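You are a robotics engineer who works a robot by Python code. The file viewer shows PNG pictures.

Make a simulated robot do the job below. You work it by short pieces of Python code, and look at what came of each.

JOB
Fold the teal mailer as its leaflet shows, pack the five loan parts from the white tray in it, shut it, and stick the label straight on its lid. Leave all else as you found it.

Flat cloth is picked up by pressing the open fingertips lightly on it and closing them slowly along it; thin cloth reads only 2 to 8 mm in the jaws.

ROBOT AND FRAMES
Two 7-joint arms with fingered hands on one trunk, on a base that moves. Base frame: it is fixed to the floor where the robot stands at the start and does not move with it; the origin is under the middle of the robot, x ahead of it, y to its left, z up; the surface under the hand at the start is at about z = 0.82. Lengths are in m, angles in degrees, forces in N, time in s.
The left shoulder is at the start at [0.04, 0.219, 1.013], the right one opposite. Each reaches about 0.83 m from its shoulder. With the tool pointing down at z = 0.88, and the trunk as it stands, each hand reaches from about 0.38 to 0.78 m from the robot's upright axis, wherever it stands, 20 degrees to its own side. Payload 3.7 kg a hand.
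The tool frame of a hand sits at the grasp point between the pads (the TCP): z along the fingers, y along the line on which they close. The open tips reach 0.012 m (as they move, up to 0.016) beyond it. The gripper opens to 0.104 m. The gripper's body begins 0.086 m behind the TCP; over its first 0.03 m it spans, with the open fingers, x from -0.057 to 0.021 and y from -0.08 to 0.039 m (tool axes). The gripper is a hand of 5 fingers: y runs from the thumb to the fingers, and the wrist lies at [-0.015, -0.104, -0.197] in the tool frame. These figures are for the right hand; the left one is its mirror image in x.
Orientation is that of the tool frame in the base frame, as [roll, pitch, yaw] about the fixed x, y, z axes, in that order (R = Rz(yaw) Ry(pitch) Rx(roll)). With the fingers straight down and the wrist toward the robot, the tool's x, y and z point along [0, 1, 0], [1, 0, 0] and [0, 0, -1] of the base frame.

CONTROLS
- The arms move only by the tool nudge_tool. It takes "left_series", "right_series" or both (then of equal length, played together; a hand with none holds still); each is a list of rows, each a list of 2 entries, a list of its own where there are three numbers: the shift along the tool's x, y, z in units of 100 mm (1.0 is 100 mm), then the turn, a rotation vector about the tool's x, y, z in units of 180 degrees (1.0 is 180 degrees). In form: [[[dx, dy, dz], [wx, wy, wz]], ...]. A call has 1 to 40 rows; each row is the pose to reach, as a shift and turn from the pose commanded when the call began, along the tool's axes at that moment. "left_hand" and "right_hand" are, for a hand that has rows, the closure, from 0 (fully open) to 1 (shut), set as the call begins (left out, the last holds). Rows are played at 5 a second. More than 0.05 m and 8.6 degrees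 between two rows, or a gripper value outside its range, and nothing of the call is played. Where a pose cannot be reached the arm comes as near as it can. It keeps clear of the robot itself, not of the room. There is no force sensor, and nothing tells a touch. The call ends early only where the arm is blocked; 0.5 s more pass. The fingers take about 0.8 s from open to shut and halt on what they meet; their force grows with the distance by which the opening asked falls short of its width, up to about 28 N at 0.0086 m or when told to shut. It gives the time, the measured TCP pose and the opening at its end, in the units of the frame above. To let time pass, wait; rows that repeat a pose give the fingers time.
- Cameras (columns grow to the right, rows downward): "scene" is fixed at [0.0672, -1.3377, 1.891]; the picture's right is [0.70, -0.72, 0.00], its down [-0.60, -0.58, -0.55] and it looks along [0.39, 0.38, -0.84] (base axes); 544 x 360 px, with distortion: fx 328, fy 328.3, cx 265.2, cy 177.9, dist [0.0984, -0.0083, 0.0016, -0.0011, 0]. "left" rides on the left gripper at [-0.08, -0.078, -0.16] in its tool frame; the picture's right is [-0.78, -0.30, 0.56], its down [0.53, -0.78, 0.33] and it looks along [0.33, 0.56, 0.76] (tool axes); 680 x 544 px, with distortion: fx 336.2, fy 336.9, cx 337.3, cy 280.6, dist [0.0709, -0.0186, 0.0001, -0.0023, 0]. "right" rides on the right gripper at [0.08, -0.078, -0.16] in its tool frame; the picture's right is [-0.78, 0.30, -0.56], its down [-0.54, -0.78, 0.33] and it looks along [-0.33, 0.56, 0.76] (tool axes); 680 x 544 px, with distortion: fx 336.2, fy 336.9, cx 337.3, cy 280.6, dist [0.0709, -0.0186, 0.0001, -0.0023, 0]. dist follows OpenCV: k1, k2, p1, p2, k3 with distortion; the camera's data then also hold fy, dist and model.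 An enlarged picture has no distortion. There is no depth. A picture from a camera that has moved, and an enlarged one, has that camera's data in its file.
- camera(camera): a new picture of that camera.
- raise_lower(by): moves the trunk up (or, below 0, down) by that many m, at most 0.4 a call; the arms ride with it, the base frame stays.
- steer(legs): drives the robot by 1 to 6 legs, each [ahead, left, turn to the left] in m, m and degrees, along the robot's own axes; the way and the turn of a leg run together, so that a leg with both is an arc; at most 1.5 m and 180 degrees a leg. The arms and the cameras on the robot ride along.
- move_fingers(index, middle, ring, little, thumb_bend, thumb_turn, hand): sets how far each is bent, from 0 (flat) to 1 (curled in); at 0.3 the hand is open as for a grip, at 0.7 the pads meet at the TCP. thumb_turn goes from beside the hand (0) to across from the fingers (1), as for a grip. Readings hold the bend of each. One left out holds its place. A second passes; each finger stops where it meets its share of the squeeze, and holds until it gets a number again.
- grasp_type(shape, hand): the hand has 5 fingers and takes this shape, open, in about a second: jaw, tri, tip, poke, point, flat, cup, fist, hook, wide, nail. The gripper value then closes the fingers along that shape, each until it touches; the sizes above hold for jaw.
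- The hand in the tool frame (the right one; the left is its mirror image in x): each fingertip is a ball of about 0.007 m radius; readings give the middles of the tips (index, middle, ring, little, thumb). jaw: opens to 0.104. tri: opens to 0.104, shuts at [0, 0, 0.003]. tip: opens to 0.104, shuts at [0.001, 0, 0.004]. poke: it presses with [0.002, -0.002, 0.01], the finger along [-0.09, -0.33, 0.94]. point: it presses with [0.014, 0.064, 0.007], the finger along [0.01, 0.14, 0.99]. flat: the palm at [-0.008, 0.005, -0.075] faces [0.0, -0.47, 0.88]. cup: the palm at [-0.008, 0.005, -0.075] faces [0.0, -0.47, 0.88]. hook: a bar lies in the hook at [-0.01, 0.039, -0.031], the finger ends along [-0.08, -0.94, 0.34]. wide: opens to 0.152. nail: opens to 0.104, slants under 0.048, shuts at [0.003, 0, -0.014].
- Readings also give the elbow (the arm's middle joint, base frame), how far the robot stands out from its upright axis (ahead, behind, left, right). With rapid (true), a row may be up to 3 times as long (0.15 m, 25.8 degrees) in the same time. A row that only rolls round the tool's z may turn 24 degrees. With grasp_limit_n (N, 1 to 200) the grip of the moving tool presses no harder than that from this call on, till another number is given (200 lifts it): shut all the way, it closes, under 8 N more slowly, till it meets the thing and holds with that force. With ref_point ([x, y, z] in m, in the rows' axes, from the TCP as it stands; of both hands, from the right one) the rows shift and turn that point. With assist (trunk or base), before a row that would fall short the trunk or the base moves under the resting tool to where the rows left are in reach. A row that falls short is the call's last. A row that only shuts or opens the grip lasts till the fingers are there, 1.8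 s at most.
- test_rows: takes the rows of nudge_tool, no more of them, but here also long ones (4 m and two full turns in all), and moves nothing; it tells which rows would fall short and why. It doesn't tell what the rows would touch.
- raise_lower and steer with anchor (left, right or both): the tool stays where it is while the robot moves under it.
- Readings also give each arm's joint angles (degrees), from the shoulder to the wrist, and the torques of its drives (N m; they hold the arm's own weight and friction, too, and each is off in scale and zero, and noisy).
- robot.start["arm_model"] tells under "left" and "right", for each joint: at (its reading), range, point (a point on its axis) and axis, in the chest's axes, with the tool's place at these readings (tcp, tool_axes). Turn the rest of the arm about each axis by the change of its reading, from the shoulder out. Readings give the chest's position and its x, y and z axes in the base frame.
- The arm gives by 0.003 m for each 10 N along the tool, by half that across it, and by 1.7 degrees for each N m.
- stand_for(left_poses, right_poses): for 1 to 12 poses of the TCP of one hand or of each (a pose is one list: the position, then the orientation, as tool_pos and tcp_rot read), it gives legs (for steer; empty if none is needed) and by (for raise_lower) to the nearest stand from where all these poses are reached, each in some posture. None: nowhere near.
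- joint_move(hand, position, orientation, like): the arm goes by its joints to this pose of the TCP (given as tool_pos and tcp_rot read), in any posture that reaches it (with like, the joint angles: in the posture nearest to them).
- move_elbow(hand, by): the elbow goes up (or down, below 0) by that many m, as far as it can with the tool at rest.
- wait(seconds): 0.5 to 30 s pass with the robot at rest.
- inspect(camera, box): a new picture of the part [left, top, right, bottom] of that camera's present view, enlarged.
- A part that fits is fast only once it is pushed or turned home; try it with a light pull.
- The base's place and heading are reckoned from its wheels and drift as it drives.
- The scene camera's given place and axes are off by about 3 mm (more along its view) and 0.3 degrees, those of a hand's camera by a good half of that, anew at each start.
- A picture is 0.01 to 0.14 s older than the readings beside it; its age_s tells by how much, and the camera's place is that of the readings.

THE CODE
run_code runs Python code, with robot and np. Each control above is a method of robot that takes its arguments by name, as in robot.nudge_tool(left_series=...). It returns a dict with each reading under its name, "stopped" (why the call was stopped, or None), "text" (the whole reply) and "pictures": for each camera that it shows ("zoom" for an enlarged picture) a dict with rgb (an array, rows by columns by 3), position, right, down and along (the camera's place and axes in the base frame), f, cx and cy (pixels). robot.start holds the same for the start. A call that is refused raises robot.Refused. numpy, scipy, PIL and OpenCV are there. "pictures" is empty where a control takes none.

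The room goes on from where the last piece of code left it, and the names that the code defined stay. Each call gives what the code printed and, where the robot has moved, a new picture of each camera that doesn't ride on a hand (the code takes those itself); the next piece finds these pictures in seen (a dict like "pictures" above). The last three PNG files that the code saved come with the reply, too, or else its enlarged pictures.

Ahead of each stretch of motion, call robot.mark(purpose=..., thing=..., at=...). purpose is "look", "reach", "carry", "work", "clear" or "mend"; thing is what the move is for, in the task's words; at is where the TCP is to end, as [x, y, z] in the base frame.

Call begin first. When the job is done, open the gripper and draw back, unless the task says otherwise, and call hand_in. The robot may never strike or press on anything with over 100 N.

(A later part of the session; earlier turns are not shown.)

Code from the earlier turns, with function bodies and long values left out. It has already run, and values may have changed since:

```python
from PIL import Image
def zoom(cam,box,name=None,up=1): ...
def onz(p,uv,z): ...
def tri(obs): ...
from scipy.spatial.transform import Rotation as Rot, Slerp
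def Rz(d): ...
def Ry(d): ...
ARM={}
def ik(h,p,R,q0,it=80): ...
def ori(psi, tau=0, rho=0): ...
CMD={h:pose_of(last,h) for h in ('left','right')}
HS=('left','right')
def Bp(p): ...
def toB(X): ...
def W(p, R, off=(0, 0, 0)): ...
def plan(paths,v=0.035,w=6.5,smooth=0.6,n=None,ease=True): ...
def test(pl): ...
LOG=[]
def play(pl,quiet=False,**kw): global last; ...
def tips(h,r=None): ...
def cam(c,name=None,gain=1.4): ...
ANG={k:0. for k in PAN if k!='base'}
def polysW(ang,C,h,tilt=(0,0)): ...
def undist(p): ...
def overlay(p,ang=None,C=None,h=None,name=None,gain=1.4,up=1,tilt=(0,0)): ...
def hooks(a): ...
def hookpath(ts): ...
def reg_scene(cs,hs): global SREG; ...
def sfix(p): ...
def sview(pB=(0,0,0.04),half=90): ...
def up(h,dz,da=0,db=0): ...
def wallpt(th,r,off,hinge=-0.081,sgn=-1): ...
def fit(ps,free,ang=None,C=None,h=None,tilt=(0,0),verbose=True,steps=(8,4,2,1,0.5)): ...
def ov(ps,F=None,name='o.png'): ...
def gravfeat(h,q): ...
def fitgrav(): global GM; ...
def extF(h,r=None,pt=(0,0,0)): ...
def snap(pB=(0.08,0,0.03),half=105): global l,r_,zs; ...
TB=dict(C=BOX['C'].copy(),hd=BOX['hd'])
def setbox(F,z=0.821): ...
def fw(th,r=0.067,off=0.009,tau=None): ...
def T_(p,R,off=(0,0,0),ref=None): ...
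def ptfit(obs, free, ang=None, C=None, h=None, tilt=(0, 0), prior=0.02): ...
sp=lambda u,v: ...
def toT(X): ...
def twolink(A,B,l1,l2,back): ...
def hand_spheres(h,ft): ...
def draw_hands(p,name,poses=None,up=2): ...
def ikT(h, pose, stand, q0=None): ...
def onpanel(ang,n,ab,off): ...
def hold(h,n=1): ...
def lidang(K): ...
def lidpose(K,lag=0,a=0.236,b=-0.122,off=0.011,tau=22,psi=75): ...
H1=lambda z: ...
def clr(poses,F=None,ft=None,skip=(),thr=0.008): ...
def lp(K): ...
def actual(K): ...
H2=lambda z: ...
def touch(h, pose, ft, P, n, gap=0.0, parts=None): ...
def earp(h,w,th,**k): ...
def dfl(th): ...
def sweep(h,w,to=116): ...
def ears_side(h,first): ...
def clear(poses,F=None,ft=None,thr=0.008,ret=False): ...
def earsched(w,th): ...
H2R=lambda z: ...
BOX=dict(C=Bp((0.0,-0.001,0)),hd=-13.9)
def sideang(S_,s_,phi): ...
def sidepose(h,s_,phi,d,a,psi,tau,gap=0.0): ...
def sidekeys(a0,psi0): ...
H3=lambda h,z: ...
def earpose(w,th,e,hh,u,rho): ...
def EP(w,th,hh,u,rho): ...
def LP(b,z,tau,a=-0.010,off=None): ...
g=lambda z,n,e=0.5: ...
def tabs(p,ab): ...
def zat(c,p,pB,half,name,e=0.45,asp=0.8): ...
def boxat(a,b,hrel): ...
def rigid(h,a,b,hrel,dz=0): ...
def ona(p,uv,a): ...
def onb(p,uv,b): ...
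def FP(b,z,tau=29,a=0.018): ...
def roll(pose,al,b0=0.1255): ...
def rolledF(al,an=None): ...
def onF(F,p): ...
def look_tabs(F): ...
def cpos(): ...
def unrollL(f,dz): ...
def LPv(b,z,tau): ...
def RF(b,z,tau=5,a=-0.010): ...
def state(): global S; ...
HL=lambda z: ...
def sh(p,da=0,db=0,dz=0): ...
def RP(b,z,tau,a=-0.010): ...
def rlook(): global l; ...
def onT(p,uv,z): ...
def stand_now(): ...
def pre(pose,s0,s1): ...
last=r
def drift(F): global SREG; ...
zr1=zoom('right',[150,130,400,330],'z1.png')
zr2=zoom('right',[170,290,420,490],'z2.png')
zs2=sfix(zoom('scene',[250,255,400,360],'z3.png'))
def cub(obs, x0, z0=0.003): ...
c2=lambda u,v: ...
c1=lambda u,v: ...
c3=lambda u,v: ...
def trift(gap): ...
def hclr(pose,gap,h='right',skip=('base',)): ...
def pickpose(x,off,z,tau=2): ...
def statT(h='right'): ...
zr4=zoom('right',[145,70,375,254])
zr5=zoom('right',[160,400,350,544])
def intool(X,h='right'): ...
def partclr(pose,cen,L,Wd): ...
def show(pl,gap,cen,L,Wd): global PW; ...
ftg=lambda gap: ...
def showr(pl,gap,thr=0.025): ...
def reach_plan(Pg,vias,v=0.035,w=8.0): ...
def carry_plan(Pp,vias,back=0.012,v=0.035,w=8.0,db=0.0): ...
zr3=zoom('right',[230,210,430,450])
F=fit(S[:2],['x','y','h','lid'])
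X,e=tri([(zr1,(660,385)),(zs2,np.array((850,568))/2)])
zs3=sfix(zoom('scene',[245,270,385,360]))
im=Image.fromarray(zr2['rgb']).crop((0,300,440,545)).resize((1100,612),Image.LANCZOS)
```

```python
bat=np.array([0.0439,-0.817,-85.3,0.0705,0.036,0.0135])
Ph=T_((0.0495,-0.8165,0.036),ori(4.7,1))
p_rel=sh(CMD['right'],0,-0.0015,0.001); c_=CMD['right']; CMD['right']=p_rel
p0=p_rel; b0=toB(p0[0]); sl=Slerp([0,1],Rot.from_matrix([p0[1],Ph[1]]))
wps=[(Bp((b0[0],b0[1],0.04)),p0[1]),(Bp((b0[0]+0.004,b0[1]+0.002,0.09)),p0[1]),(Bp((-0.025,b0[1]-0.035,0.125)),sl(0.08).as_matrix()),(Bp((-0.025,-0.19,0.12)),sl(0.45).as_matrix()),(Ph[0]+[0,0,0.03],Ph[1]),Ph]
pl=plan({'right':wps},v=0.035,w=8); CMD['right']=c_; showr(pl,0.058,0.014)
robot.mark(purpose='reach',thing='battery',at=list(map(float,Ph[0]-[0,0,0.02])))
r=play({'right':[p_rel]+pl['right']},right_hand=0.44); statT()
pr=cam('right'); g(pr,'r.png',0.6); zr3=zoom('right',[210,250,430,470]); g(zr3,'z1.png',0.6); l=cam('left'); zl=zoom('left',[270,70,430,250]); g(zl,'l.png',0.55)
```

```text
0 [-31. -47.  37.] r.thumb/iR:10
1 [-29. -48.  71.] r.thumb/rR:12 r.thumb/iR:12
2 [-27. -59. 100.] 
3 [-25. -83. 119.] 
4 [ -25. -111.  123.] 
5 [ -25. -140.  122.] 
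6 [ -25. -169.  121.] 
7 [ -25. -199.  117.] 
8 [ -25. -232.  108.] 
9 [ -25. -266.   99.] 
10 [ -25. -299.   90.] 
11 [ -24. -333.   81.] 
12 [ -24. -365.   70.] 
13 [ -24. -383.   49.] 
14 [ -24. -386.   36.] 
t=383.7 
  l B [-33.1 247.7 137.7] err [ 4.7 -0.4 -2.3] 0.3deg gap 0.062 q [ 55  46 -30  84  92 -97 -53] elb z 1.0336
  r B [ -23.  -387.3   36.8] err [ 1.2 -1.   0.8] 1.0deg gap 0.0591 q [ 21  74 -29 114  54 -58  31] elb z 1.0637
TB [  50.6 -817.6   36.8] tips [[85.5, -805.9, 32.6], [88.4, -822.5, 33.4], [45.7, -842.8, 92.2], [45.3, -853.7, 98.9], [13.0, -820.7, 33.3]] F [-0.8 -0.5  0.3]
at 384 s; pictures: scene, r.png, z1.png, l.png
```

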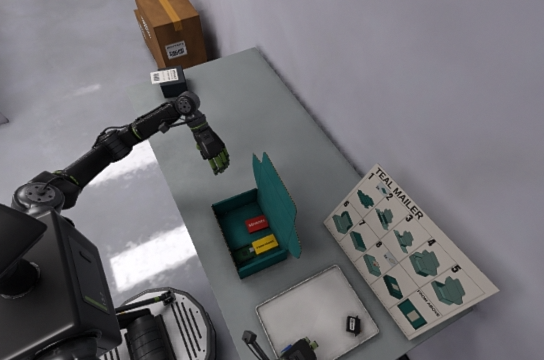

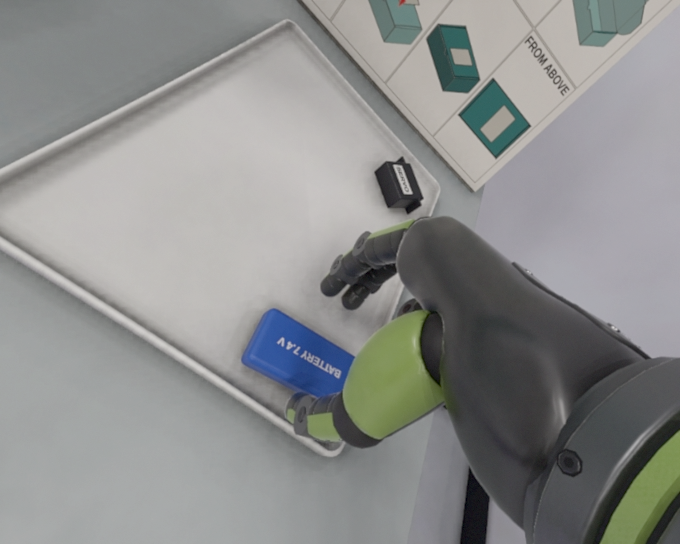

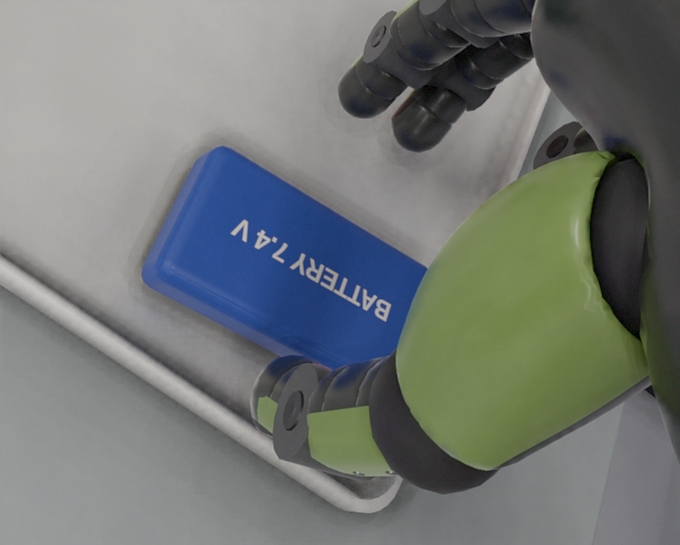

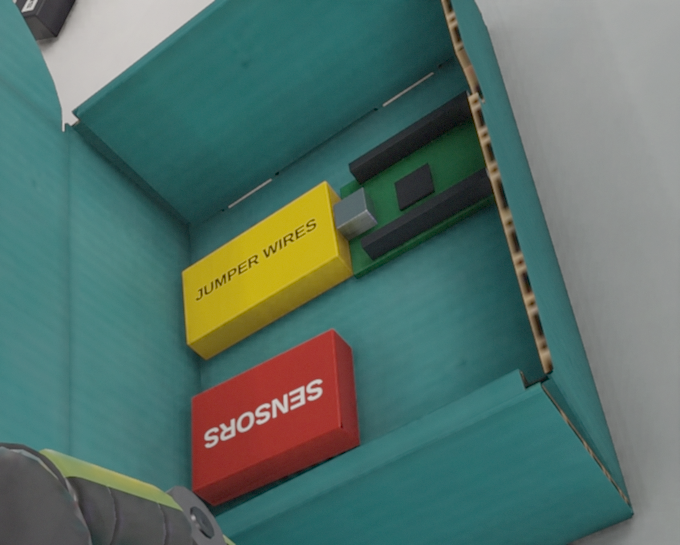

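```python
for uv in ((10,273),(130,357),(240,432)): print('rim',np.round(onT(zr3,uv,0.013)*1000,1))
for uv in ((152,289),(275,353)): print('bat near bottom',np.round(onT(zr3,uv,0.005)*1000,1))
for uv in ((232,149),(425,266)): print('bat far',np.round(onT(zr3,uv,0.0145)*1000,1))
print('V',np.round(onT(zr3,(231,235),0.0158)*1000,1))
zsv2=zoom('right',[355,145,445,217]); g(zsv2,'z2.png',0.45)
```

```text
rim [[   9.2 -759.    13. ]]
rim [[   7.4 -788.8   13. ]]
rim [[   6.  -818.4   13. ]]
bat near bottom [[  24.  -787.4    5. ]]
bat near bottom [[  27.  -821.3    5. ]]
bat far [[  59.2 -784.4   14.5]]
bat far [[  64.7 -845.6   14.5]]
V [[  40.7 -794.3   15.8]]
at 384 s; pictures: z2.png
```

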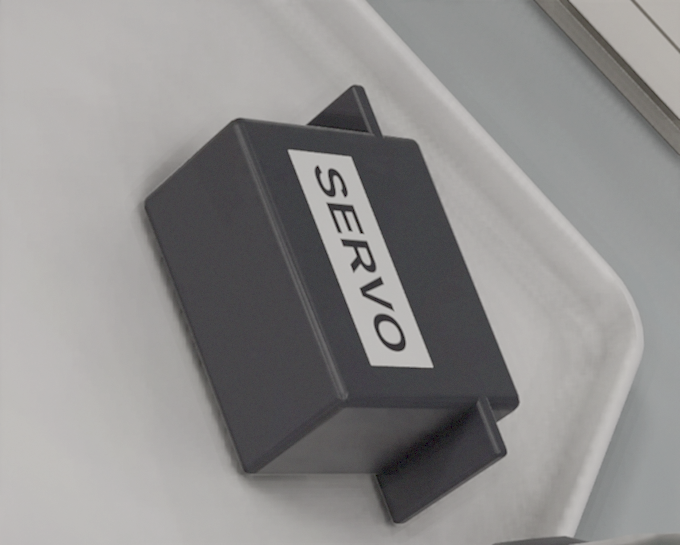

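```python
Pg=T_((0.0482,-0.8165,0.0155),ori(4.7,1))
r=play({'right':[sh(Pg,0,0,0.017),sh(Pg,0,0,0.008),Pg]},right_hand=0.55,quiet=True); statT()
r=play({'right':[Pg]},right_hand=1.0,grasp_limit_n=14); statT()
zr6=zoom('right',[210,220,430,460]); g(zr6,'z1.png',0.6)
# servo: long axis = flange direction (heading 46), +w = toward robot-left (bottom face)
servo=cub([(zsv2,(238,118),(1,1,1)),(zsv2,(417,140),(1,-1,1)),(zsv2,(520,404),(-1,-1,1)),(zsv2,(344,400),(-1,1,1)),(zsv2,(144,204),(1,1,0)),(zsv2,(245,474),(-1,1,0))],[0.241,-0.825,46,0.04,0.037,0.02])
for uv in ((359,85),(507,453)): print(np.round(onT(zsv2,uv,0.003+servo[5])*1000,1))
```

```text
TB [  48.1 -818.    16. ] tips [[77.2, -806.1, 12.4], [79.0, -823.2, 12.0], [43.4, -843.0, 71.5], [42.4, -854.7, 78.9], [17.7, -821.0, 12.4]] F [-1.  -0.7  0.7]
t=386.1 
  l B [-33.3 247.6 137.8] err [ 4.5 -0.5 -2.2] 0.3deg gap 0.062 q [ 55  46 -30  84  92 -97 -53] elb z 1.0336
  r B [ -25.5 -388.1   16. ] err [-0.  -1.6  0.5] 1.2deg gap 0.0314 q [ 19  73 -30 113  52 -55  32] elb z 1.0546
TB [  48.  -818.1   16. ] tips [[71.2, -807.8, 11.7], [71.2, -824.9, 12.5], [42.5, -842.4, 76.6], [43.2, -853.8, 82.7], [25.2, -820.3, 13.6]] F [-0.5  0.6  0.1]
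[ 243.6 -825.5   47.8   38.3   34.4   17.9] res [-0.1  0.7 -0.8  1.4  0.7  0.2  1.8 -0.4 -1.  -1.3 -0.6 -0.6]
[[ 268.8 -812.2   20.9]]
[[ 233.7 -851.8   20.9]]
at 386 s; pictures: scene, z1.png
```

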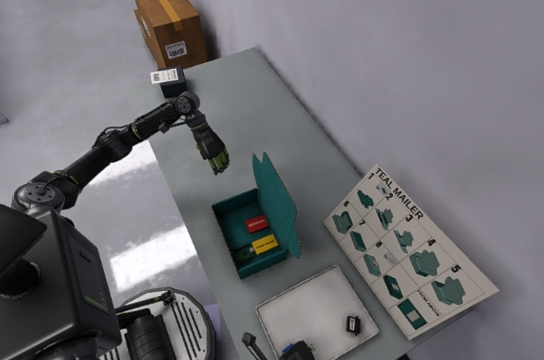

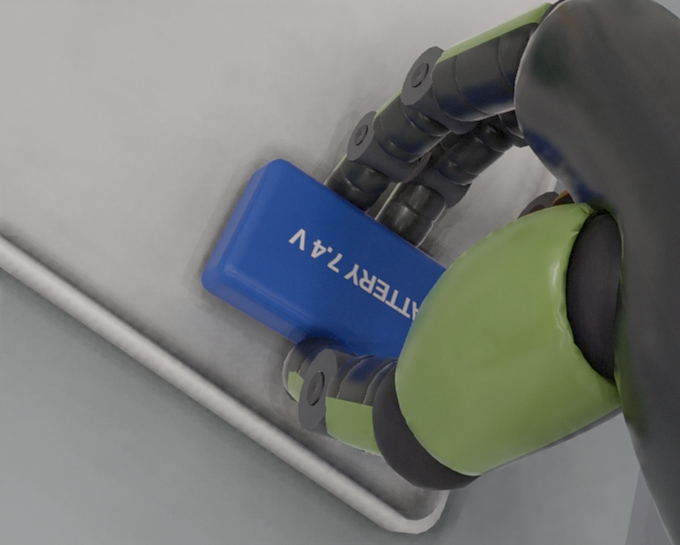

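```python
for uv,z in (((289,240),0.0158),((212,291),0.005),((287,162),0.0145),((443,268),0.0145),((252,176),0.005),((205,263),0.005)): print(np.round(intool(onz(zr6,np.array(uv,float),0.821+z))*1000,1))
robot.mark(purpose='carry',thing='battery',at=list(map(float,Bp((-0.035,0.025,0.016)))))
r=play({'right':[sh(CMD['right'],0,0,0.012),sh(CMD['right'],0,0.004,0.035)]}); statT()
zr7=zoom('right',[210,220,430,460]); g(zr7,'z1.png',0.6)
```

```text
[[22.2 -1.  -0. ]]
[[ 30.9 -16.9  10.7]]
[[30.3 17.4  1.2]]
[[-22.   16.2   1.7]]
[[34.2 14.1 10.6]]
[[ 35.3 -11.9  10.6]]
t=387.1 
  l B [-33.3 247.6 137.8] err [ 4.5 -0.5 -2.2] 0.3deg gap 0.062 q [ 55  46 -30  84  92 -97 -53] elb z 1.0336
  r B [ -25.6 -381.8   51.5] err [-0.2  0.7  1. ] 1.2deg gap 0.0313 q [ 22  74 -28 116  55 -60  32] elb z 1.0641
TB [  48.4 -811.8   51.5] tips [[71.6, -801.5, 47.2], [70.9, -818.6, 48.0], [44.7, -836.5, 116.9], [45.8, -848.0, 121.6], [25.6, -814.0, 49.1]] F [0.1 0.6 0.8]
at 387 s; pictures: scene, z1.png
```

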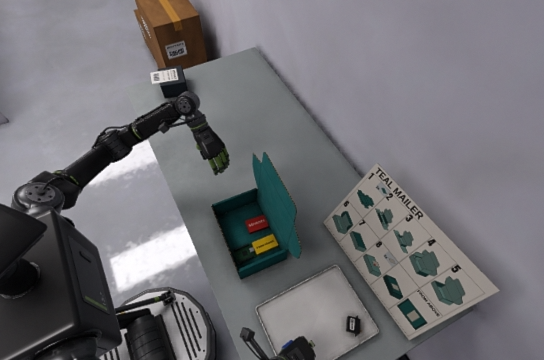

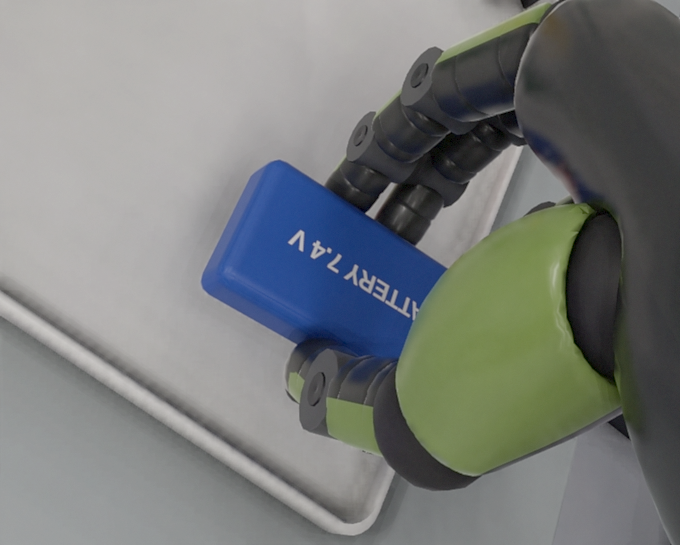

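```python
cen=(0.0,0.0)
Pp=W((-0.0335,0.025,0.0165),ori(90.5,1),(cen[0],cen[1],0))
p0=CMD['right']; sl=Slerp([0,1],Rot.from_matrix([p0[1],Pp[1]])); b1=toB(Pp[0])
wps=[(Bp((-0.025,-0.2,0.118)),sl(0.5).as_matrix()),(Bp((-0.028,b1[1]-0.008,0.125)),sl(0.97).as_matrix()),(Bp((b1[0]+0.002,b1[1],0.075)),Pp[1]),(Bp((b1[0]-0.001,b1[1],0.035)),Pp[1]),Pp]
pl=plan({'right':wps},v=0.033,w=8); show(pl,0.036,cen,0.071,0.036)
r=play(pl); print(np.round(tips('right')*1000,1),extF('right'))
S=snap(); g(S[1],'r.png',0.55); zl=zoom('left',[270,70,430,250]); g(zl,'l.png',0.55); F=fit(S[:2],['x','y','h','lid'])
```

```text
0 [ -25. -366.   57.] hand 178 part 198 
1 [ -25. -335.   68.] hand 147 part 170 
2 [ -25. -305.   79.] hand 118 part 139 
3 [ -25. -274.   91.] hand 95 part 109 
4 [ -25. -243.  102.] hand 74 part 80 
5 [ -25. -213.  112.] hand 62 part 54 
6 [ -25. -181.  118.] hand 39 part 33 
7 [ -26. -149.  120.] hand 28 part 27 
8 [ -26. -116.  121.] hand 32 part 27 
9 [-27. -84. 122.] hand 32 part 29 
10 [-27. -51. 123.] hand 50 part 36 
11 [-28. -19. 124.] hand 59 part 37 
12 [-28.   9. 118.] hand 53 part 33 
13 [-30.  21.  95.] hand 40 part 19 
14 [-32.  24.  64.] hand 34 part 15 
15 [-34.  25.  31.] hand 30 part 12 
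16 [-33.  25.  16.] hand 29 part 11 
t=391.0 
  l B [-34.4 247.8 137.9] err [ 3.4 -0.2 -2.1] 0.3deg gap 0.062 q [ 55  46 -30  84  92 -98 -53] elb z 1.029
  r B [-34.5  25.5  16.1] err [-1.   0.5 -0.4] 0.8deg gap 0.0313 q [ 54  14 -56  82  72 -73 -34] elb z 0.9738
[[-43.5  47.5  11.9]
 [-25.4  47.   12.6]
 [ -9.   21.5  80.9]
 [  3.5  19.7  86.3]
 [-34.1   2.6  13.5]] [-0.4  1.  -5.1]
fit loss 1922/97776 C in B [-1.8  0.4  0. ] hd -21.69 tilt [0 0] {'lid': -4.2}
at 391 s; pictures: scene, r.png, l.png
```

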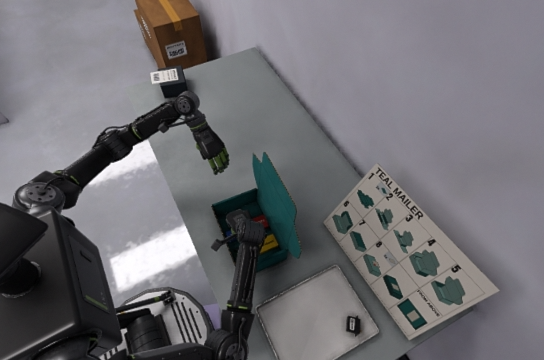

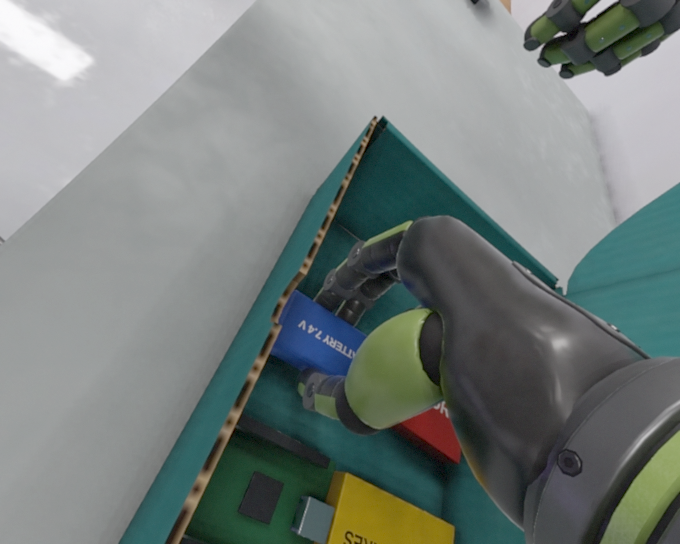

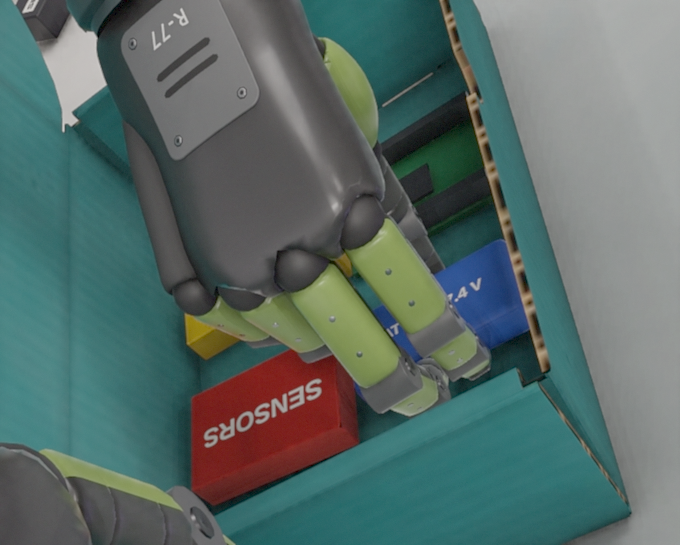

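```python
setbox(F)
psi=47.8; Pg=T_(np.array([0.2436,-0.8255,0.018])+Rz(psi)@[0,0.006,0],ori(psi,1))
p0=CMD['right']; b0=toB(p0[0]); sl=Slerp([0,1],Rot.from_matrix([p0[1],Pg[1]]))
wps=[(Bp((b0[0],b0[1],0.04)),p0[1]),(Bp((b0[0]+0.004,b0[1],0.09)),p0[1]),(Bp((-0.022,b0[1]-0.04,0.125)),sl(0.05).as_matrix()),(Bp((-0.015,-0.19,0.12)),sl(0.45).as_matrix()),(Bp((0.05,-0.29,0.095)),sl(0.7).as_matrix()),(Pg[0]+[0,0,0.045],Pg[1]),Pg]
pl=plan({'right':wps},v=0.036,w=8); showr(pl,0.05,0.02); print(test(pl))
robot.mark(purpose='reach',thing='servo',at=list(map(float,Pg[0])))
r=play({'right':[CMD['right']]+pl['right']},right_hand=0.49); statT()
pr=cam('right'); g(pr,'r.png',0.6); zr3=zoom('right',[230,230,430,450]); g(zr3,'z1.png',0.5); l=cam('left'); zl=zoom('left',[270,70,430,250]); g(zl,'l.png',0.55)
```

```text
0 [-31.  24.  35.] 
1 [-29.  23.  69.] 
2 [-26.  12.  98.] 
3 [-23. -13. 117.] 
4 [-21. -45. 124.] 
5 [-19. -79. 123.] 
6 [ -18. -113.  122.] 
7 [ -17. -147.  121.] 
8 [ -13. -181.  119.] 
9 [  -1. -211.  114.] 
10 [  17. -239.  108.] 
11 [  36. -267.  101.] 
12 [  57. -293.   93.] 
13 [  83. -314.   86.] 
14 [ 110. -333.   79.] 
15 [ 137. -353.   71.] 
16 [ 159. -369.   59.] 
17 [ 167. -375.   33.] 
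18 [ 168. -375.   18.] 
every row is in reach
right fingertips at the last pose, as now bent (base frame): [[0.39, -1.371, 0.834], [0.399, -1.386, 0.835], [0.385, -1.414, 0.904], [0.39, -1.424, 0.909], [0.356, -1.402, 0.835]]
t=396.3 
  l B [-32.  246.7 138.2] err [ 4.5 -0.9 -1.8] 0.3deg gap 0.062 q [ 55  46 -30  84  92 -97 -53] elb z 1.0296
  r B [ 168.9 -377.    16.5] err [ 1.1 -1.6 -1.5] 0.9deg gap 0.0525 q [ 70  30 -37  22  80 -73 -70] elb z 1.065
TB [ 240.1 -823.2   16.5] tips [[256.5, -791.9, 12.7], [268.5, -804.2, 12.2], [254.9, -844.9, 71.6], [260.8, -853.4, 77.6], [216.7, -849.2, 12.9]] F [ 0.4 -0.5 -0. ]
at 396 s; pictures: scene, r.png, z1.png, l.png
```

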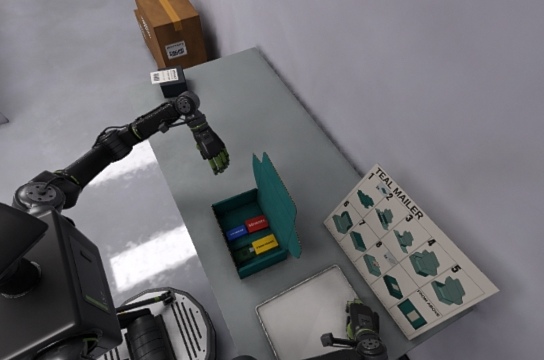

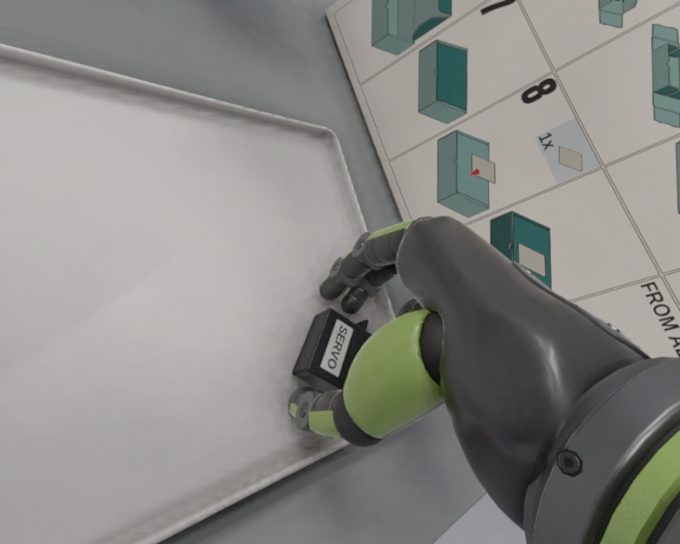

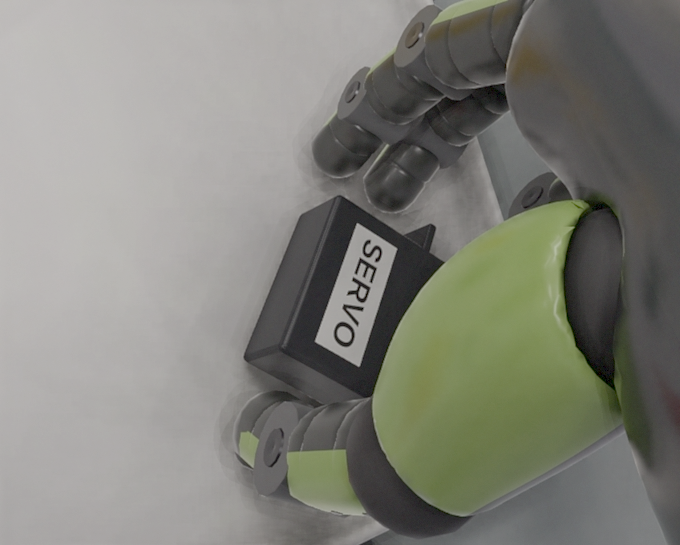

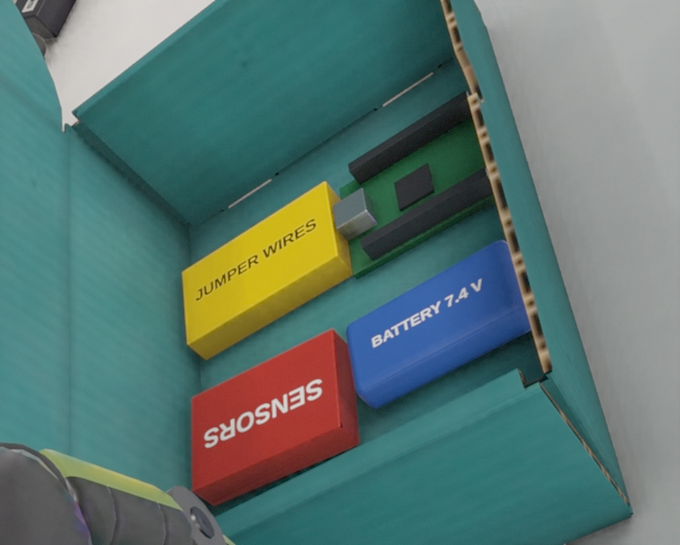

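```python
for uv,z in (((340,196),0.021),((282,347),0.021),((245,358),0.003),((302,215),0.003),((430,224),0.021),((403,234),0.021),((443,261),0.021)): print(np.round(intool(onz(zr3,np.array(uv,float),0.821+z))*1000,1))
print(last['right_fingertips'])
```

```text
[[10.  18.9 -4.3]]
[[ 10.4 -19.   -4.5]]
[[  9.8 -18.8  13.5]]
[[ 9.7 19.3 13.7]]
[[-15.2  26.   -4.5]]
[[-8.8 19.4 -4.5]]
[[-21.6  19.1  -4.6]]
[[0.0087, 0.0342, 0.004], [-0.0085, 0.0331, 0.0044], [-0.0251, -0.006, -0.0553], [-0.0351, -0.0084, -0.0614], [0.0001, -0.035, 0.0034]]
at 396 s; pictures: none, as the robot has not moved
```

```python
p,R=CMD['right']; Pg=(p+R@[-0.0007,0,0]+[0,0,0.0008],R)
r=play({'right':[Pg]},right_hand=1.0,grasp_limit_n=12); statT(); print(last['right_fingertips'])
zr6=zoom('right',[230,230,430,450]); g(zr6,'z1.png',0.5)
```

```text
t=397.8 
  l B [-32.  246.5 138.2] err [ 4.5 -1.1 -1.8] 0.3deg gap 0.062 q [ 55  46 -30  84  92 -97 -53] elb z 1.0296
  r B [ 169.2 -377.2   16.5] err [ 0.9 -1.4 -2.3] 0.8deg gap 0.036 q [ 69  30 -37  23  79 -73 -69] elb z 1.0609
TB [ 240.4 -823.4   16.5] tips [[250.7, -800.6, 13.2], [262.8, -811.6, 13.4], [254.2, -845.5, 76.7], [261.1, -853.5, 81.9], [222.9, -842.5, 13.3]] F [0.2 0.5 0.8]
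[[0.0076, 0.0238, 0.0035], [-0.0088, 0.0237, 0.0032], [-0.0248, -0.0069, -0.0603], [-0.0353, -0.0082, -0.0656], [0.0003, -0.0259, 0.0031]]
at 398 s; pictures: scene, z1.png
```

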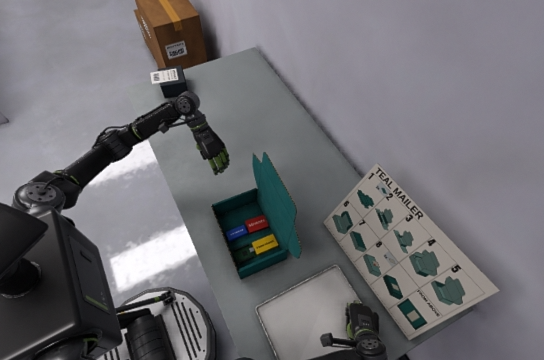

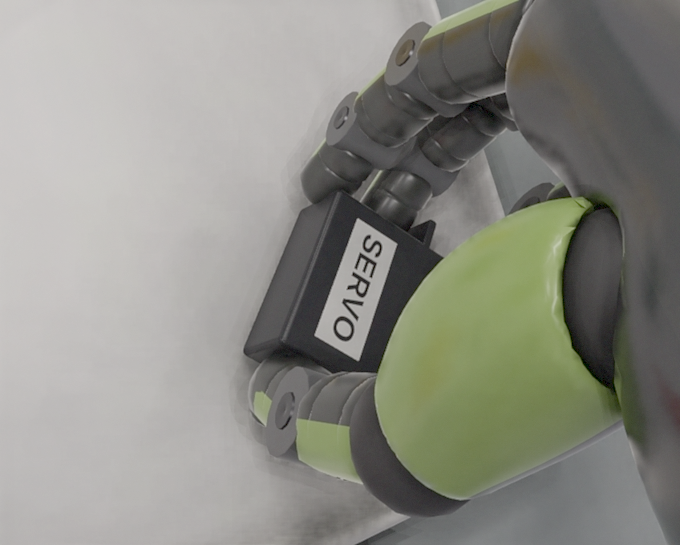

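```python
s1=stand_now(); print(s1)
def lidX(th,u,n,b):
    t=np.radians(th); return np.array([0.081-u*np.sin(t)-n*np.cos(t),b,0.079+u*np.cos(t)-n*np.sin(t)])
def wingpose(h,phi,tau,rho=60,u=0.105,out=0.047,th=-3,off=(0,0,0.003),nrm=0.0):
    s=1 if h=='left' else -1; f=np.radians(phi)
    P=lidX(th,u,out*np.sin(f)+nrm*np.cos(f),s*(0.114+out*np.cos(f)-nrm*np.sin(f)))
    return W(P,Ry(-th)@ori(s*phi,tau,-s*rho),off)
import copy
def scan(rho,seq):
    q={h:last[h+'_joint angles'] for h in HS}
    for phi,tau in seq:
        ps={h:wingpose(h,phi,tau,rho) for h in HS}
        print(rho,phi,tau,'| L',ikT('left',ps['left'],s1),'| R',ikT('right',ps['right'],s1,[40,40,-40,100,20,-40,20]))
for rho in (35,55):
    scan(rho,[(0,15),(30,5),(60,-10),(80,-20),(113,-50)])
```

```text
(np.float64(-0.40611884831459577), np.float64(-0.45278852582105866), 1.1465, np.float64(-0.1522777147909089))
35 0 15 | L err 0.000 mg  49 q [ 56  45 -41  95  61 -57  49] elbz 1.03 wrist [0.47 0.29 1.14] | R err 0.000 mg  36 q [ 54  45 -43 108  44 -64  72] elbz 1.02 wrist [ 0.43 -0.24  1.14]
35 30 5 | L err 0.000 mg  37 q [ 67  47 -57 107  44 -74  92] elbz 1.07 wrist [0.43 0.23 1.16] | R err 0.000 mg  28 q [ 70  43 -62 115  37 -87 109] elbz 1.07 wrist [ 0.4  -0.17  1.16]
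35 60 -10 | L err 0.000 mg  27 q [ 83  43 -74 108  51 -88 124] elbz 1.12 wrist [0.43 0.18 1.18] | R err 0.006 mg   0 q [  41  -12  -10  111  -25 -115   69] elbz 0.93 wrist [ 0.4  -0.12  1.18]
35 80 -20 | L err 0.000 mg  21 q [ 86  39 -77 107  55 -94 143] elbz 1.13 wrist [0.43 0.15 1.19] | R err 0.012 mg   0 q [  42  -23   -7  108  -39 -115   78] elbz 0.94 wrist [ 0.41 -0.09  1.19]
35 113 -50 | L err 0.000 mg   7 q [  56   25  -38  109   36 -108  150] elbz 1.00 wrist [0.42 0.15 1.18] | R err 0.027 mg   0 q [  39  -18  -10  111  -23 -115  114] elbz 0.93 wrist [ 0.4  -0.09  1.18]
55 0 15 | L err 0.000 mg  52 q [ 44  42 -27  92  72 -50  46] elbz 0.98 wrist [0.47 0.33 1.1 ] | R err 0.000 mg  36 q [ 36  39 -24 108  48 -54  70] elbz 0.96 wrist [ 0.42 -0.28  1.1 ]
55 30 5 | L err 0.000 mg  32 q [ 39  40 -26 112  37 -65  87] elbz 0.96 wrist [0.41 0.27 1.11] | R err 0.000 mg  23 q [ 34  28 -23 121  17 -80  94] elbz 0.92 wrist [ 0.37 -0.2   1.11]
55 60 -10 | L err 0.000 mg  25 q [ 39  30 -27 119  19 -88 107] elbz 0.94 wrist [0.38 0.2  1.13] | R err 0.000 mg  15 q [  31    3  -19  123  -10 -100   93] elbz 0.89 wrist [ 0.35 -0.14  1.13]
55 80 -20 | L err 0.000 mg  14 q [  34    8  -18  120   -3 -101  101] elbz 0.90 wrist [0.37 0.16 1.13] | R err 0.000 mg  11 q [  30   -8  -21  121  -28 -104   98] elbz 0.89 wrist [ 0.35 -0.09  1.13]
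55 113 -50 | L err 0.000 mg  16 q [ 31  -1 -16 120  -9 -99 113] elbz 0.88 wrist [0.37 0.14 1.12] | R err 0.000 mg  12 q [  29  -11  -23  119  -28 -102  119] elbz 0.88 wrist [ 0.35 -0.07  1.12]
at 398 s; pictures: none, as the robot has not moved
```

```python
print({h:ARM[h]['rng'].tolist() for h in HS})
def ikq(h,pose,stand,q0):
    Rc=Rz(TB['hd']+stand[3]); c=TB['C']+Rz(TB['hd'])@[stand[0],stand[1],0]; c[2]=stand[2]
    q,e,P=ik(h,Rc.T@(pose[0]-c),Rc.T@pose[1],q0,60); A=ARM[h]
    return q,e,np.minimum(q-A['rng'][:,0],A['rng'][:,1]-q).min(),toT(c+Rc@P[3])
def chain(h,poses,stand,q0=None):
    q=np.array(q0 if q0 is not None else [40,40,-30,100,45,-55,50],float); o=[]
    for p in poses:
        q,e,m,el=ikq(h,p,stand,q); o.append('%d%s'%(m,'!' if e>0.002 else ''))
    return ' '.join(o)+' q %s elb %s'%(np.round(q).astype(int),np.round(el,2))
seq=[(0,15),(30,5),(60,-10),(80,-20),(113,-50)]
for dz in (0,0.08):
  for da in (0,-0.08):
    stx=(s1[0]+da,s1[1],s1[2]+dz,s1[3])
    for rho in (55,70,85):
        print(dz,da,rho,'L',chain('left',[wingpose('left',f,t,rho) for f,t in seq],stx),'| R',chain('right',[wingpose('right',f,t,rho) for f,t in seq],stx))
```

```text
{'left': [[-66.0, 170.0], [-23.0, 147.0], [-147.0, 147.0], [2.0, 144.0], [-164.0, 164.0], [-115.0, 115.0], [-172.0, 172.0]], 'right': [[-66.0, 170.0], [-23.0, 147.0], [-147.0, 147.0], [2.0, 144.0], [-164.0, 164.0], [-115.0, 115.0], [-172.0, 172.0]]}
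0 0 55 L 51 32 25 14 16 q [ 31  -1 -16 120  -9 -99 113] elb [-0.19 -0.24  0.06] | R 36 22 14 11 12 q [  29  -11  -23  119  -28 -102  119] elb [-0.2  -0.6   0.06]
0 0 70 L 54 32 21 19 21 q [ 21   1 -19 123 -18 -79 114] elb [-0.23 -0.23  0.04] | R 37 21 16 19 16 q [ 20  -7 -29 120 -37 -85 122] elb [-0.24 -0.62  0.04]
0 0 85 L 49 34 23 20 22 q [ 12   1 -20 121 -28 -57 116] elb [-0.28 -0.23  0.02] | R 40 23 18 20 19 q [ 13  -3 -31 118 -50 -67 129] elb [-0.28 -0.64  0.02]
0 -0.08 55 L 53 52 36 25 24 q [ 40   1 -17 101  -5 -89 117] elb [-0.23 -0.23  0.1 ] | R 56 41 24 18 15 q [ 39  -7 -21 101 -21 -94 125] elb [-0.24 -0.62  0.09]
0 -0.08 70 L 47 50 38 30 24 q [ 32   1 -18 105 -14 -72 116] elb [-0.26 -0.23  0.07] | R 53 39 29 22 17 q [ 31  -6 -25 104 -32 -79 127] elb [-0.27 -0.63  0.07]
0 -0.08 85 L 41 45 33 26 23 q [ 24   0 -17 104 -26 -51 118] elb [-0.3  -0.24  0.04] | R 49 36 26 21 18 q [ 24  -5 -27 102 -46 -61 132] elb [-0.3  -0.64  0.05]
0.08 0 55 L 56 36 28 26 23 q [ 19   0 -17 116 -11 -84 116] elb [-0.24 -0.24  0.11] | R 40 26 23 19 15 q [ 18  -7 -24 115 -29 -88 125] elb [-0.25 -0.62  0.11]
0.08 0 70 L 52 38 27 25 23 q [ 10   1 -19 117 -22 -64 117] elb [-0.29 -0.23  0.1 ] | R 44 27 22 22 17 q [ 10  -5 -28 115 -41 -71 130] elb [-0.29 -0.63  0.1 ]
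0.08 0 85 L 42 42 31 24 20 q [  3  -2 -16 113 -35 -40 121] elb [-0.33 -0.25  0.09] | R 49 32 23 20 18 q [  4  -5 -28 110 -59 -53 140] elb [-0.33 -0.64  0.09]
0.08 -0.08 55 L 49 51 40 31 24 q [ 31   1 -16  98  -8 -77 117] elb [-0.27 -0.23  0.14] | R 53 43 30 22 16 q [ 30  -6 -22  98 -23 -82 128] elb [-0.28 -0.63  0.14]
0.08 -0.08 70 L 42 47 36 28 23 q [ 23   0 -17  99 -19 -58 118] elb [-0.31 -0.24  0.12] | R 51 38 28 22 17 q [ 22  -6 -24  98 -37 -66 132] elb [-0.31 -0.63  0.12]
0.08 -0.08 85 L 36 44 31 23 19 q [ 16  -4 -13  96 -33 -36 121] elb [-0.34 -0.26  0.11] | R 42 34 22 18 16 q [ 17  -7 -23  94 -56 -49 142] elb [-0.34 -0.63  0.11]
at 398 s; pictures: none, as the robot has not moved
```

```python
def back(p,d): return (p[0]-p[1][:,2]*d,p[1])
Lpre=back(wingpose('left',0,15,70),0.06)
cen=(-0.0072,-0.0005)
Pp=W((-0.003,0.0865,0.0172),ori(0,1))
p0=CMD['right']; sl=Slerp([0,1],Rot.from_matrix([p0[1],Pp[1]])); b1=toB(Pp[0])
wps=[(p0[0]+[0,0,0.04],p0[1]),(Bp((0.04,-0.29,0.10)),sl(0.15).as_matrix()),(Bp((-0.02,-0.19,0.12)),sl(0.35).as_matrix()),(Bp((-0.012,b1[1]-0.02,0.125)),sl(0.97).as_matrix()),(Bp((b1[0]-0.002,b1[1]-0.006,0.075)),Pp[1]),(Bp((b1[0],b1[1]-0.002,0.035)),Pp[1]),Pp]
Lmid=(0.5*(CMD['left'][0]+Lpre[0])+Rz(BOX['hd'])@[-0.01,0.02,0.01],Slerp([0,1],Rot.from_matrix([CMD['left'][1],Lpre[1]]))(0.5).as_matrix())
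pl=plan({'right':wps,'left':[Lmid,Lpre]},v=0.034,w=7)
PW=polysW(ANG,BOX['C'],BOX['hd'],(0,0))
for i,p in enumerate(pl['right']): print(i,np.round(toB(p[0])*1000),np.round(toB(pl['left'][i][0])*1000),'part %.0f'%(partclr(p,cen,0.04,0.054)*1000),clr({'right':p,'left':pl['left'][i]},skip=('/base','/table','/e'),thr=0.018))
print(test(pl))
```

```text
0 [ 167. -375.   36.] [-34. 248. 142.] part 213 
1 [ 157. -368.   59.] [-30. 248. 146.] part 192 
2 [ 134. -353.   70.] [-26. 249. 150.] part 167 
3 [ 107. -335.   78.] [-22. 249. 154.] part 142 
4 [  81. -318.   87.] [-17. 250. 159.] part 121 
5 [  56. -299.   95.] [-13. 250. 163.] part 104 
6 [  34. -277.  102.] [ -9. 251. 167.] part 91 
7 [  16. -251.  108.] [ -5. 251. 171.] part 80 
8 [  -0. -223.  113.] [ -1. 252. 175.] part 74 
9 [ -14. -195.  118.] [  4. 252. 179.] part 51 
10 [ -19. -164.  120.] [  8. 252. 182.] part 31 
11 [ -18. -131.  121.] [ 14. 249. 185.] part 28 
12 [-17. -99. 122.] [ 20. 246. 187.] part 28 
13 [-16. -66. 122.] [ 26. 243. 189.] part 34 
14 [-15. -33. 123.] [ 32. 240. 192.] part 50 
15 [-14.  -1. 124.] [ 38. 236. 194.] part 52 
16 [-13.  32. 124.] [ 44. 233. 196.] part 53 
17 [-11.  59. 118.] [ 50. 230. 198.] part 51 
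18 [-8. 74. 95.] [ 56. 226. 200.] part 31 
19 [-5. 81. 64.] [ 62. 223. 202.] part 24 
20 [-3. 85. 32.] [ 69. 220. 205.] part 20 r.index/rL:13 r.thenar/rL:15 r.index/iL:13 r.thenar/iL:15
21 [-3. 86. 17.] [ 71. 218. 205.] part 18 r.index/sL:16 r.thenar/sL:18 r.palm/rL:16 r.index/rL:11 r.thenar/rL:12 r.palm/iL:16 r.index/iL:10 r.thenar/iL:12
every row is in reach
left fingertips at the last pose, as now bent (base frame): [[0.546, -0.816, 1.031], [0.547, -0.81, 1.015], [0.549, -0.802, 1.0], [0.555, -0.784, 0.991], [0.469, -0.802, 1.023]]
right fingertips at the last pose, as now bent (base frame): [[0.412, -0.899, 0.83], [0.406, -0.915, 0.831], [0.371, -0.918, 0.894], [0.366, -0.927, 0.9], [0.363, -0.888, 0.83]]
at 398 s; pictures: scene
```

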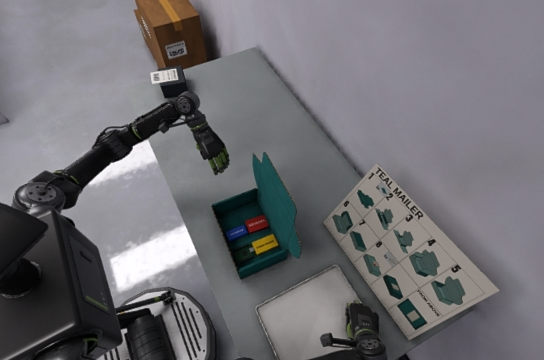

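```python
robot.mark(purpose='carry',thing='servo',at=list(map(float,Pp[0])))
r=play(pl); print(np.round(tips('right')*1000,1),extF('right'))
S=snap(); g(S[1],'r.png',0.55); g(S[0],'l.png',0.55); F=fit(S[:2],['x','y','h','lid'])
```

```text
t=403.4 
  l B [ 75.9 217.1 204.9] err [ 4.6 -1.1 -0.6] 0.1deg gap 0.062 q [ 36  44 -16  88  91 -49  37] elb z 0.9732
  r B [-5.5 87.  15.7] err [-2.5  0.5 -1.5] 0.8deg gap 0.0347 q [ 70  -3 -87  79  32 -87  86] elb z 1.0411
[[ 17.7  94.8  12.1]
 [ 17.2  79.3  11.6]
 [-10.4  62.3  80.8]
 [-12.   50.4  86.6]
 [-31.4  87.1  12.3]] [ 0.5  1.8 -5.8]
fit loss 1887/155784 C in B [3.4 5.4 0. ] hd -22.09 tilt [0 0] {'lid': -2.2}
at 403 s; pictures: scene, r.png, l.png
```

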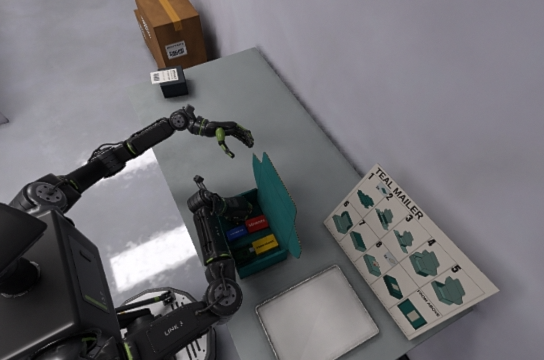

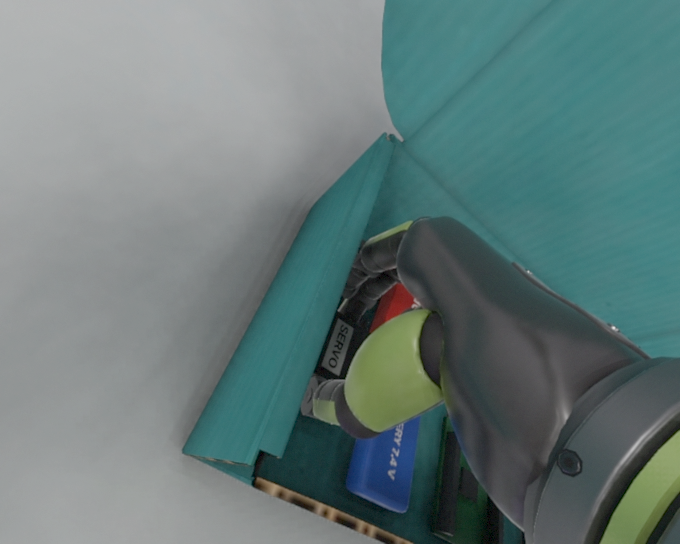

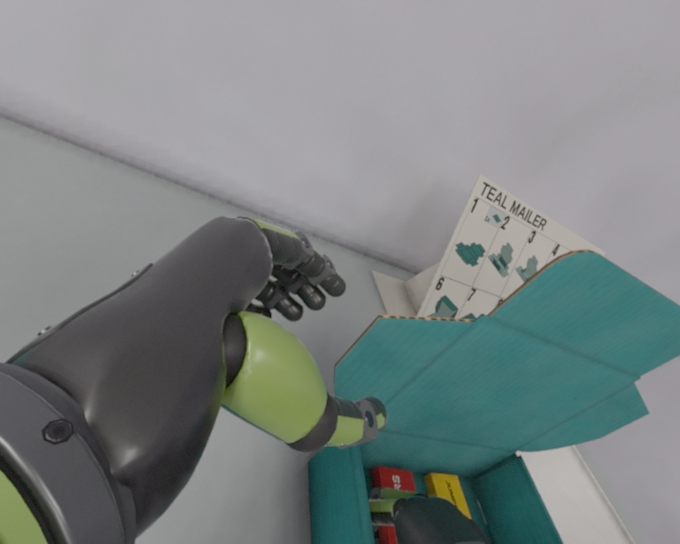

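```python
setbox(F); ANG['lid']=-3.0
Rpre=back(wingpose('right',0,15,70),0.06)
p0=CMD['right']; b0=toB(p0[0]); sl=Slerp([0,1],Rot.from_matrix([p0[1],Rpre[1]]))
wps=[(Bp((b0[0],b0[1]-0.001,0.04)),p0[1]),(Bp((b0[0]-0.003,b0[1]-0.008,0.09)),p0[1]),(Bp((-0.015,0.03,0.135)),sl(0.1).as_matrix()),(Bp((-0.005,-0.19,0.19)),sl(0.8).as_matrix()),(Bp((0.025,-0.23,0.203)),sl(0.95).as_matrix()),Rpre]
pl=plan({'right':wps},v=0.035,w=7); showr(pl,0.05,0.018); print(test(pl))
robot.mark(purpose='reach',thing='lid wings',at=list(map(float,Rpre[0])))
r=play({'right':[CMD['right']]+pl['right']},right_hand=0.52)
r=robot.grasp_type(shape='tri',hand='left'); last=r; LOG.append(r); print(r['left_fingertips'])
S=snap((0.04,0,0.1),100); F=fit(S[:2],['x','y','h','lid','wL','wR','tuck']); ov(S,F)
```

```text
0 [-7. 80. 36.] r.thumb/F:18 r.index/rL:18 r.index/iL:18
1 [-9. 75. 70.] 
2 [-11.  61. 100.] 
3 [-14.  38. 124.] 
4 [-14.  10. 139.] 
5 [-13. -20. 147.] 
6 [-11. -51. 155.] 
7 [-10. -81. 163.] 
8 [  -9. -112.  171.] 
9 [  -7. -143.  178.] 
10 [  -5. -173.  186.] 
11 [   6. -201.  194.] 
12 [  27. -221.  201.] 
13 [  56. -221.  205.] 
14 [  71. -218.  205.] 
every row is in reach
right fingertips at the last pose, as now bent (base frame): [[0.372, -1.211, 1.031], [0.369, -1.217, 1.015], [0.305, -1.257, 1.024], [0.299, -1.263, 1.015], [0.33, -1.186, 1.023]]
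t=408.5 
  l B [ 70.8 210.8 204.2] err [ 4.4 -2.5 -1.3] 0.1deg gap 0.062 q [ 36  44 -16  88  91 -49  37] elb z 0.9732
  r B [  71.7 -215.5  202.3] err [ 0.4  2.6 -3.2] 1.1deg gap 0.0515 q [ 53  67 -58 109  59 -19  94] elb z 1.0682
[[-0.0087, 0.059, 0.0027], [0.0087, 0.0594, 0.0037], [0.0246, -0.0063, -0.0514], [0.0374, -0.0091, -0.0591], [0.0004, -0.0595, 0.0022]]
fit loss 6734/111602 C in B [ 2.3 -1.2  0. ] hd -21.98 tilt [0 0] {'lid': -2.0, 'wL': -2.2, 'wR': 6.0, 'tuck': 1.7}
at 409 s; pictures: scene, o.png
```

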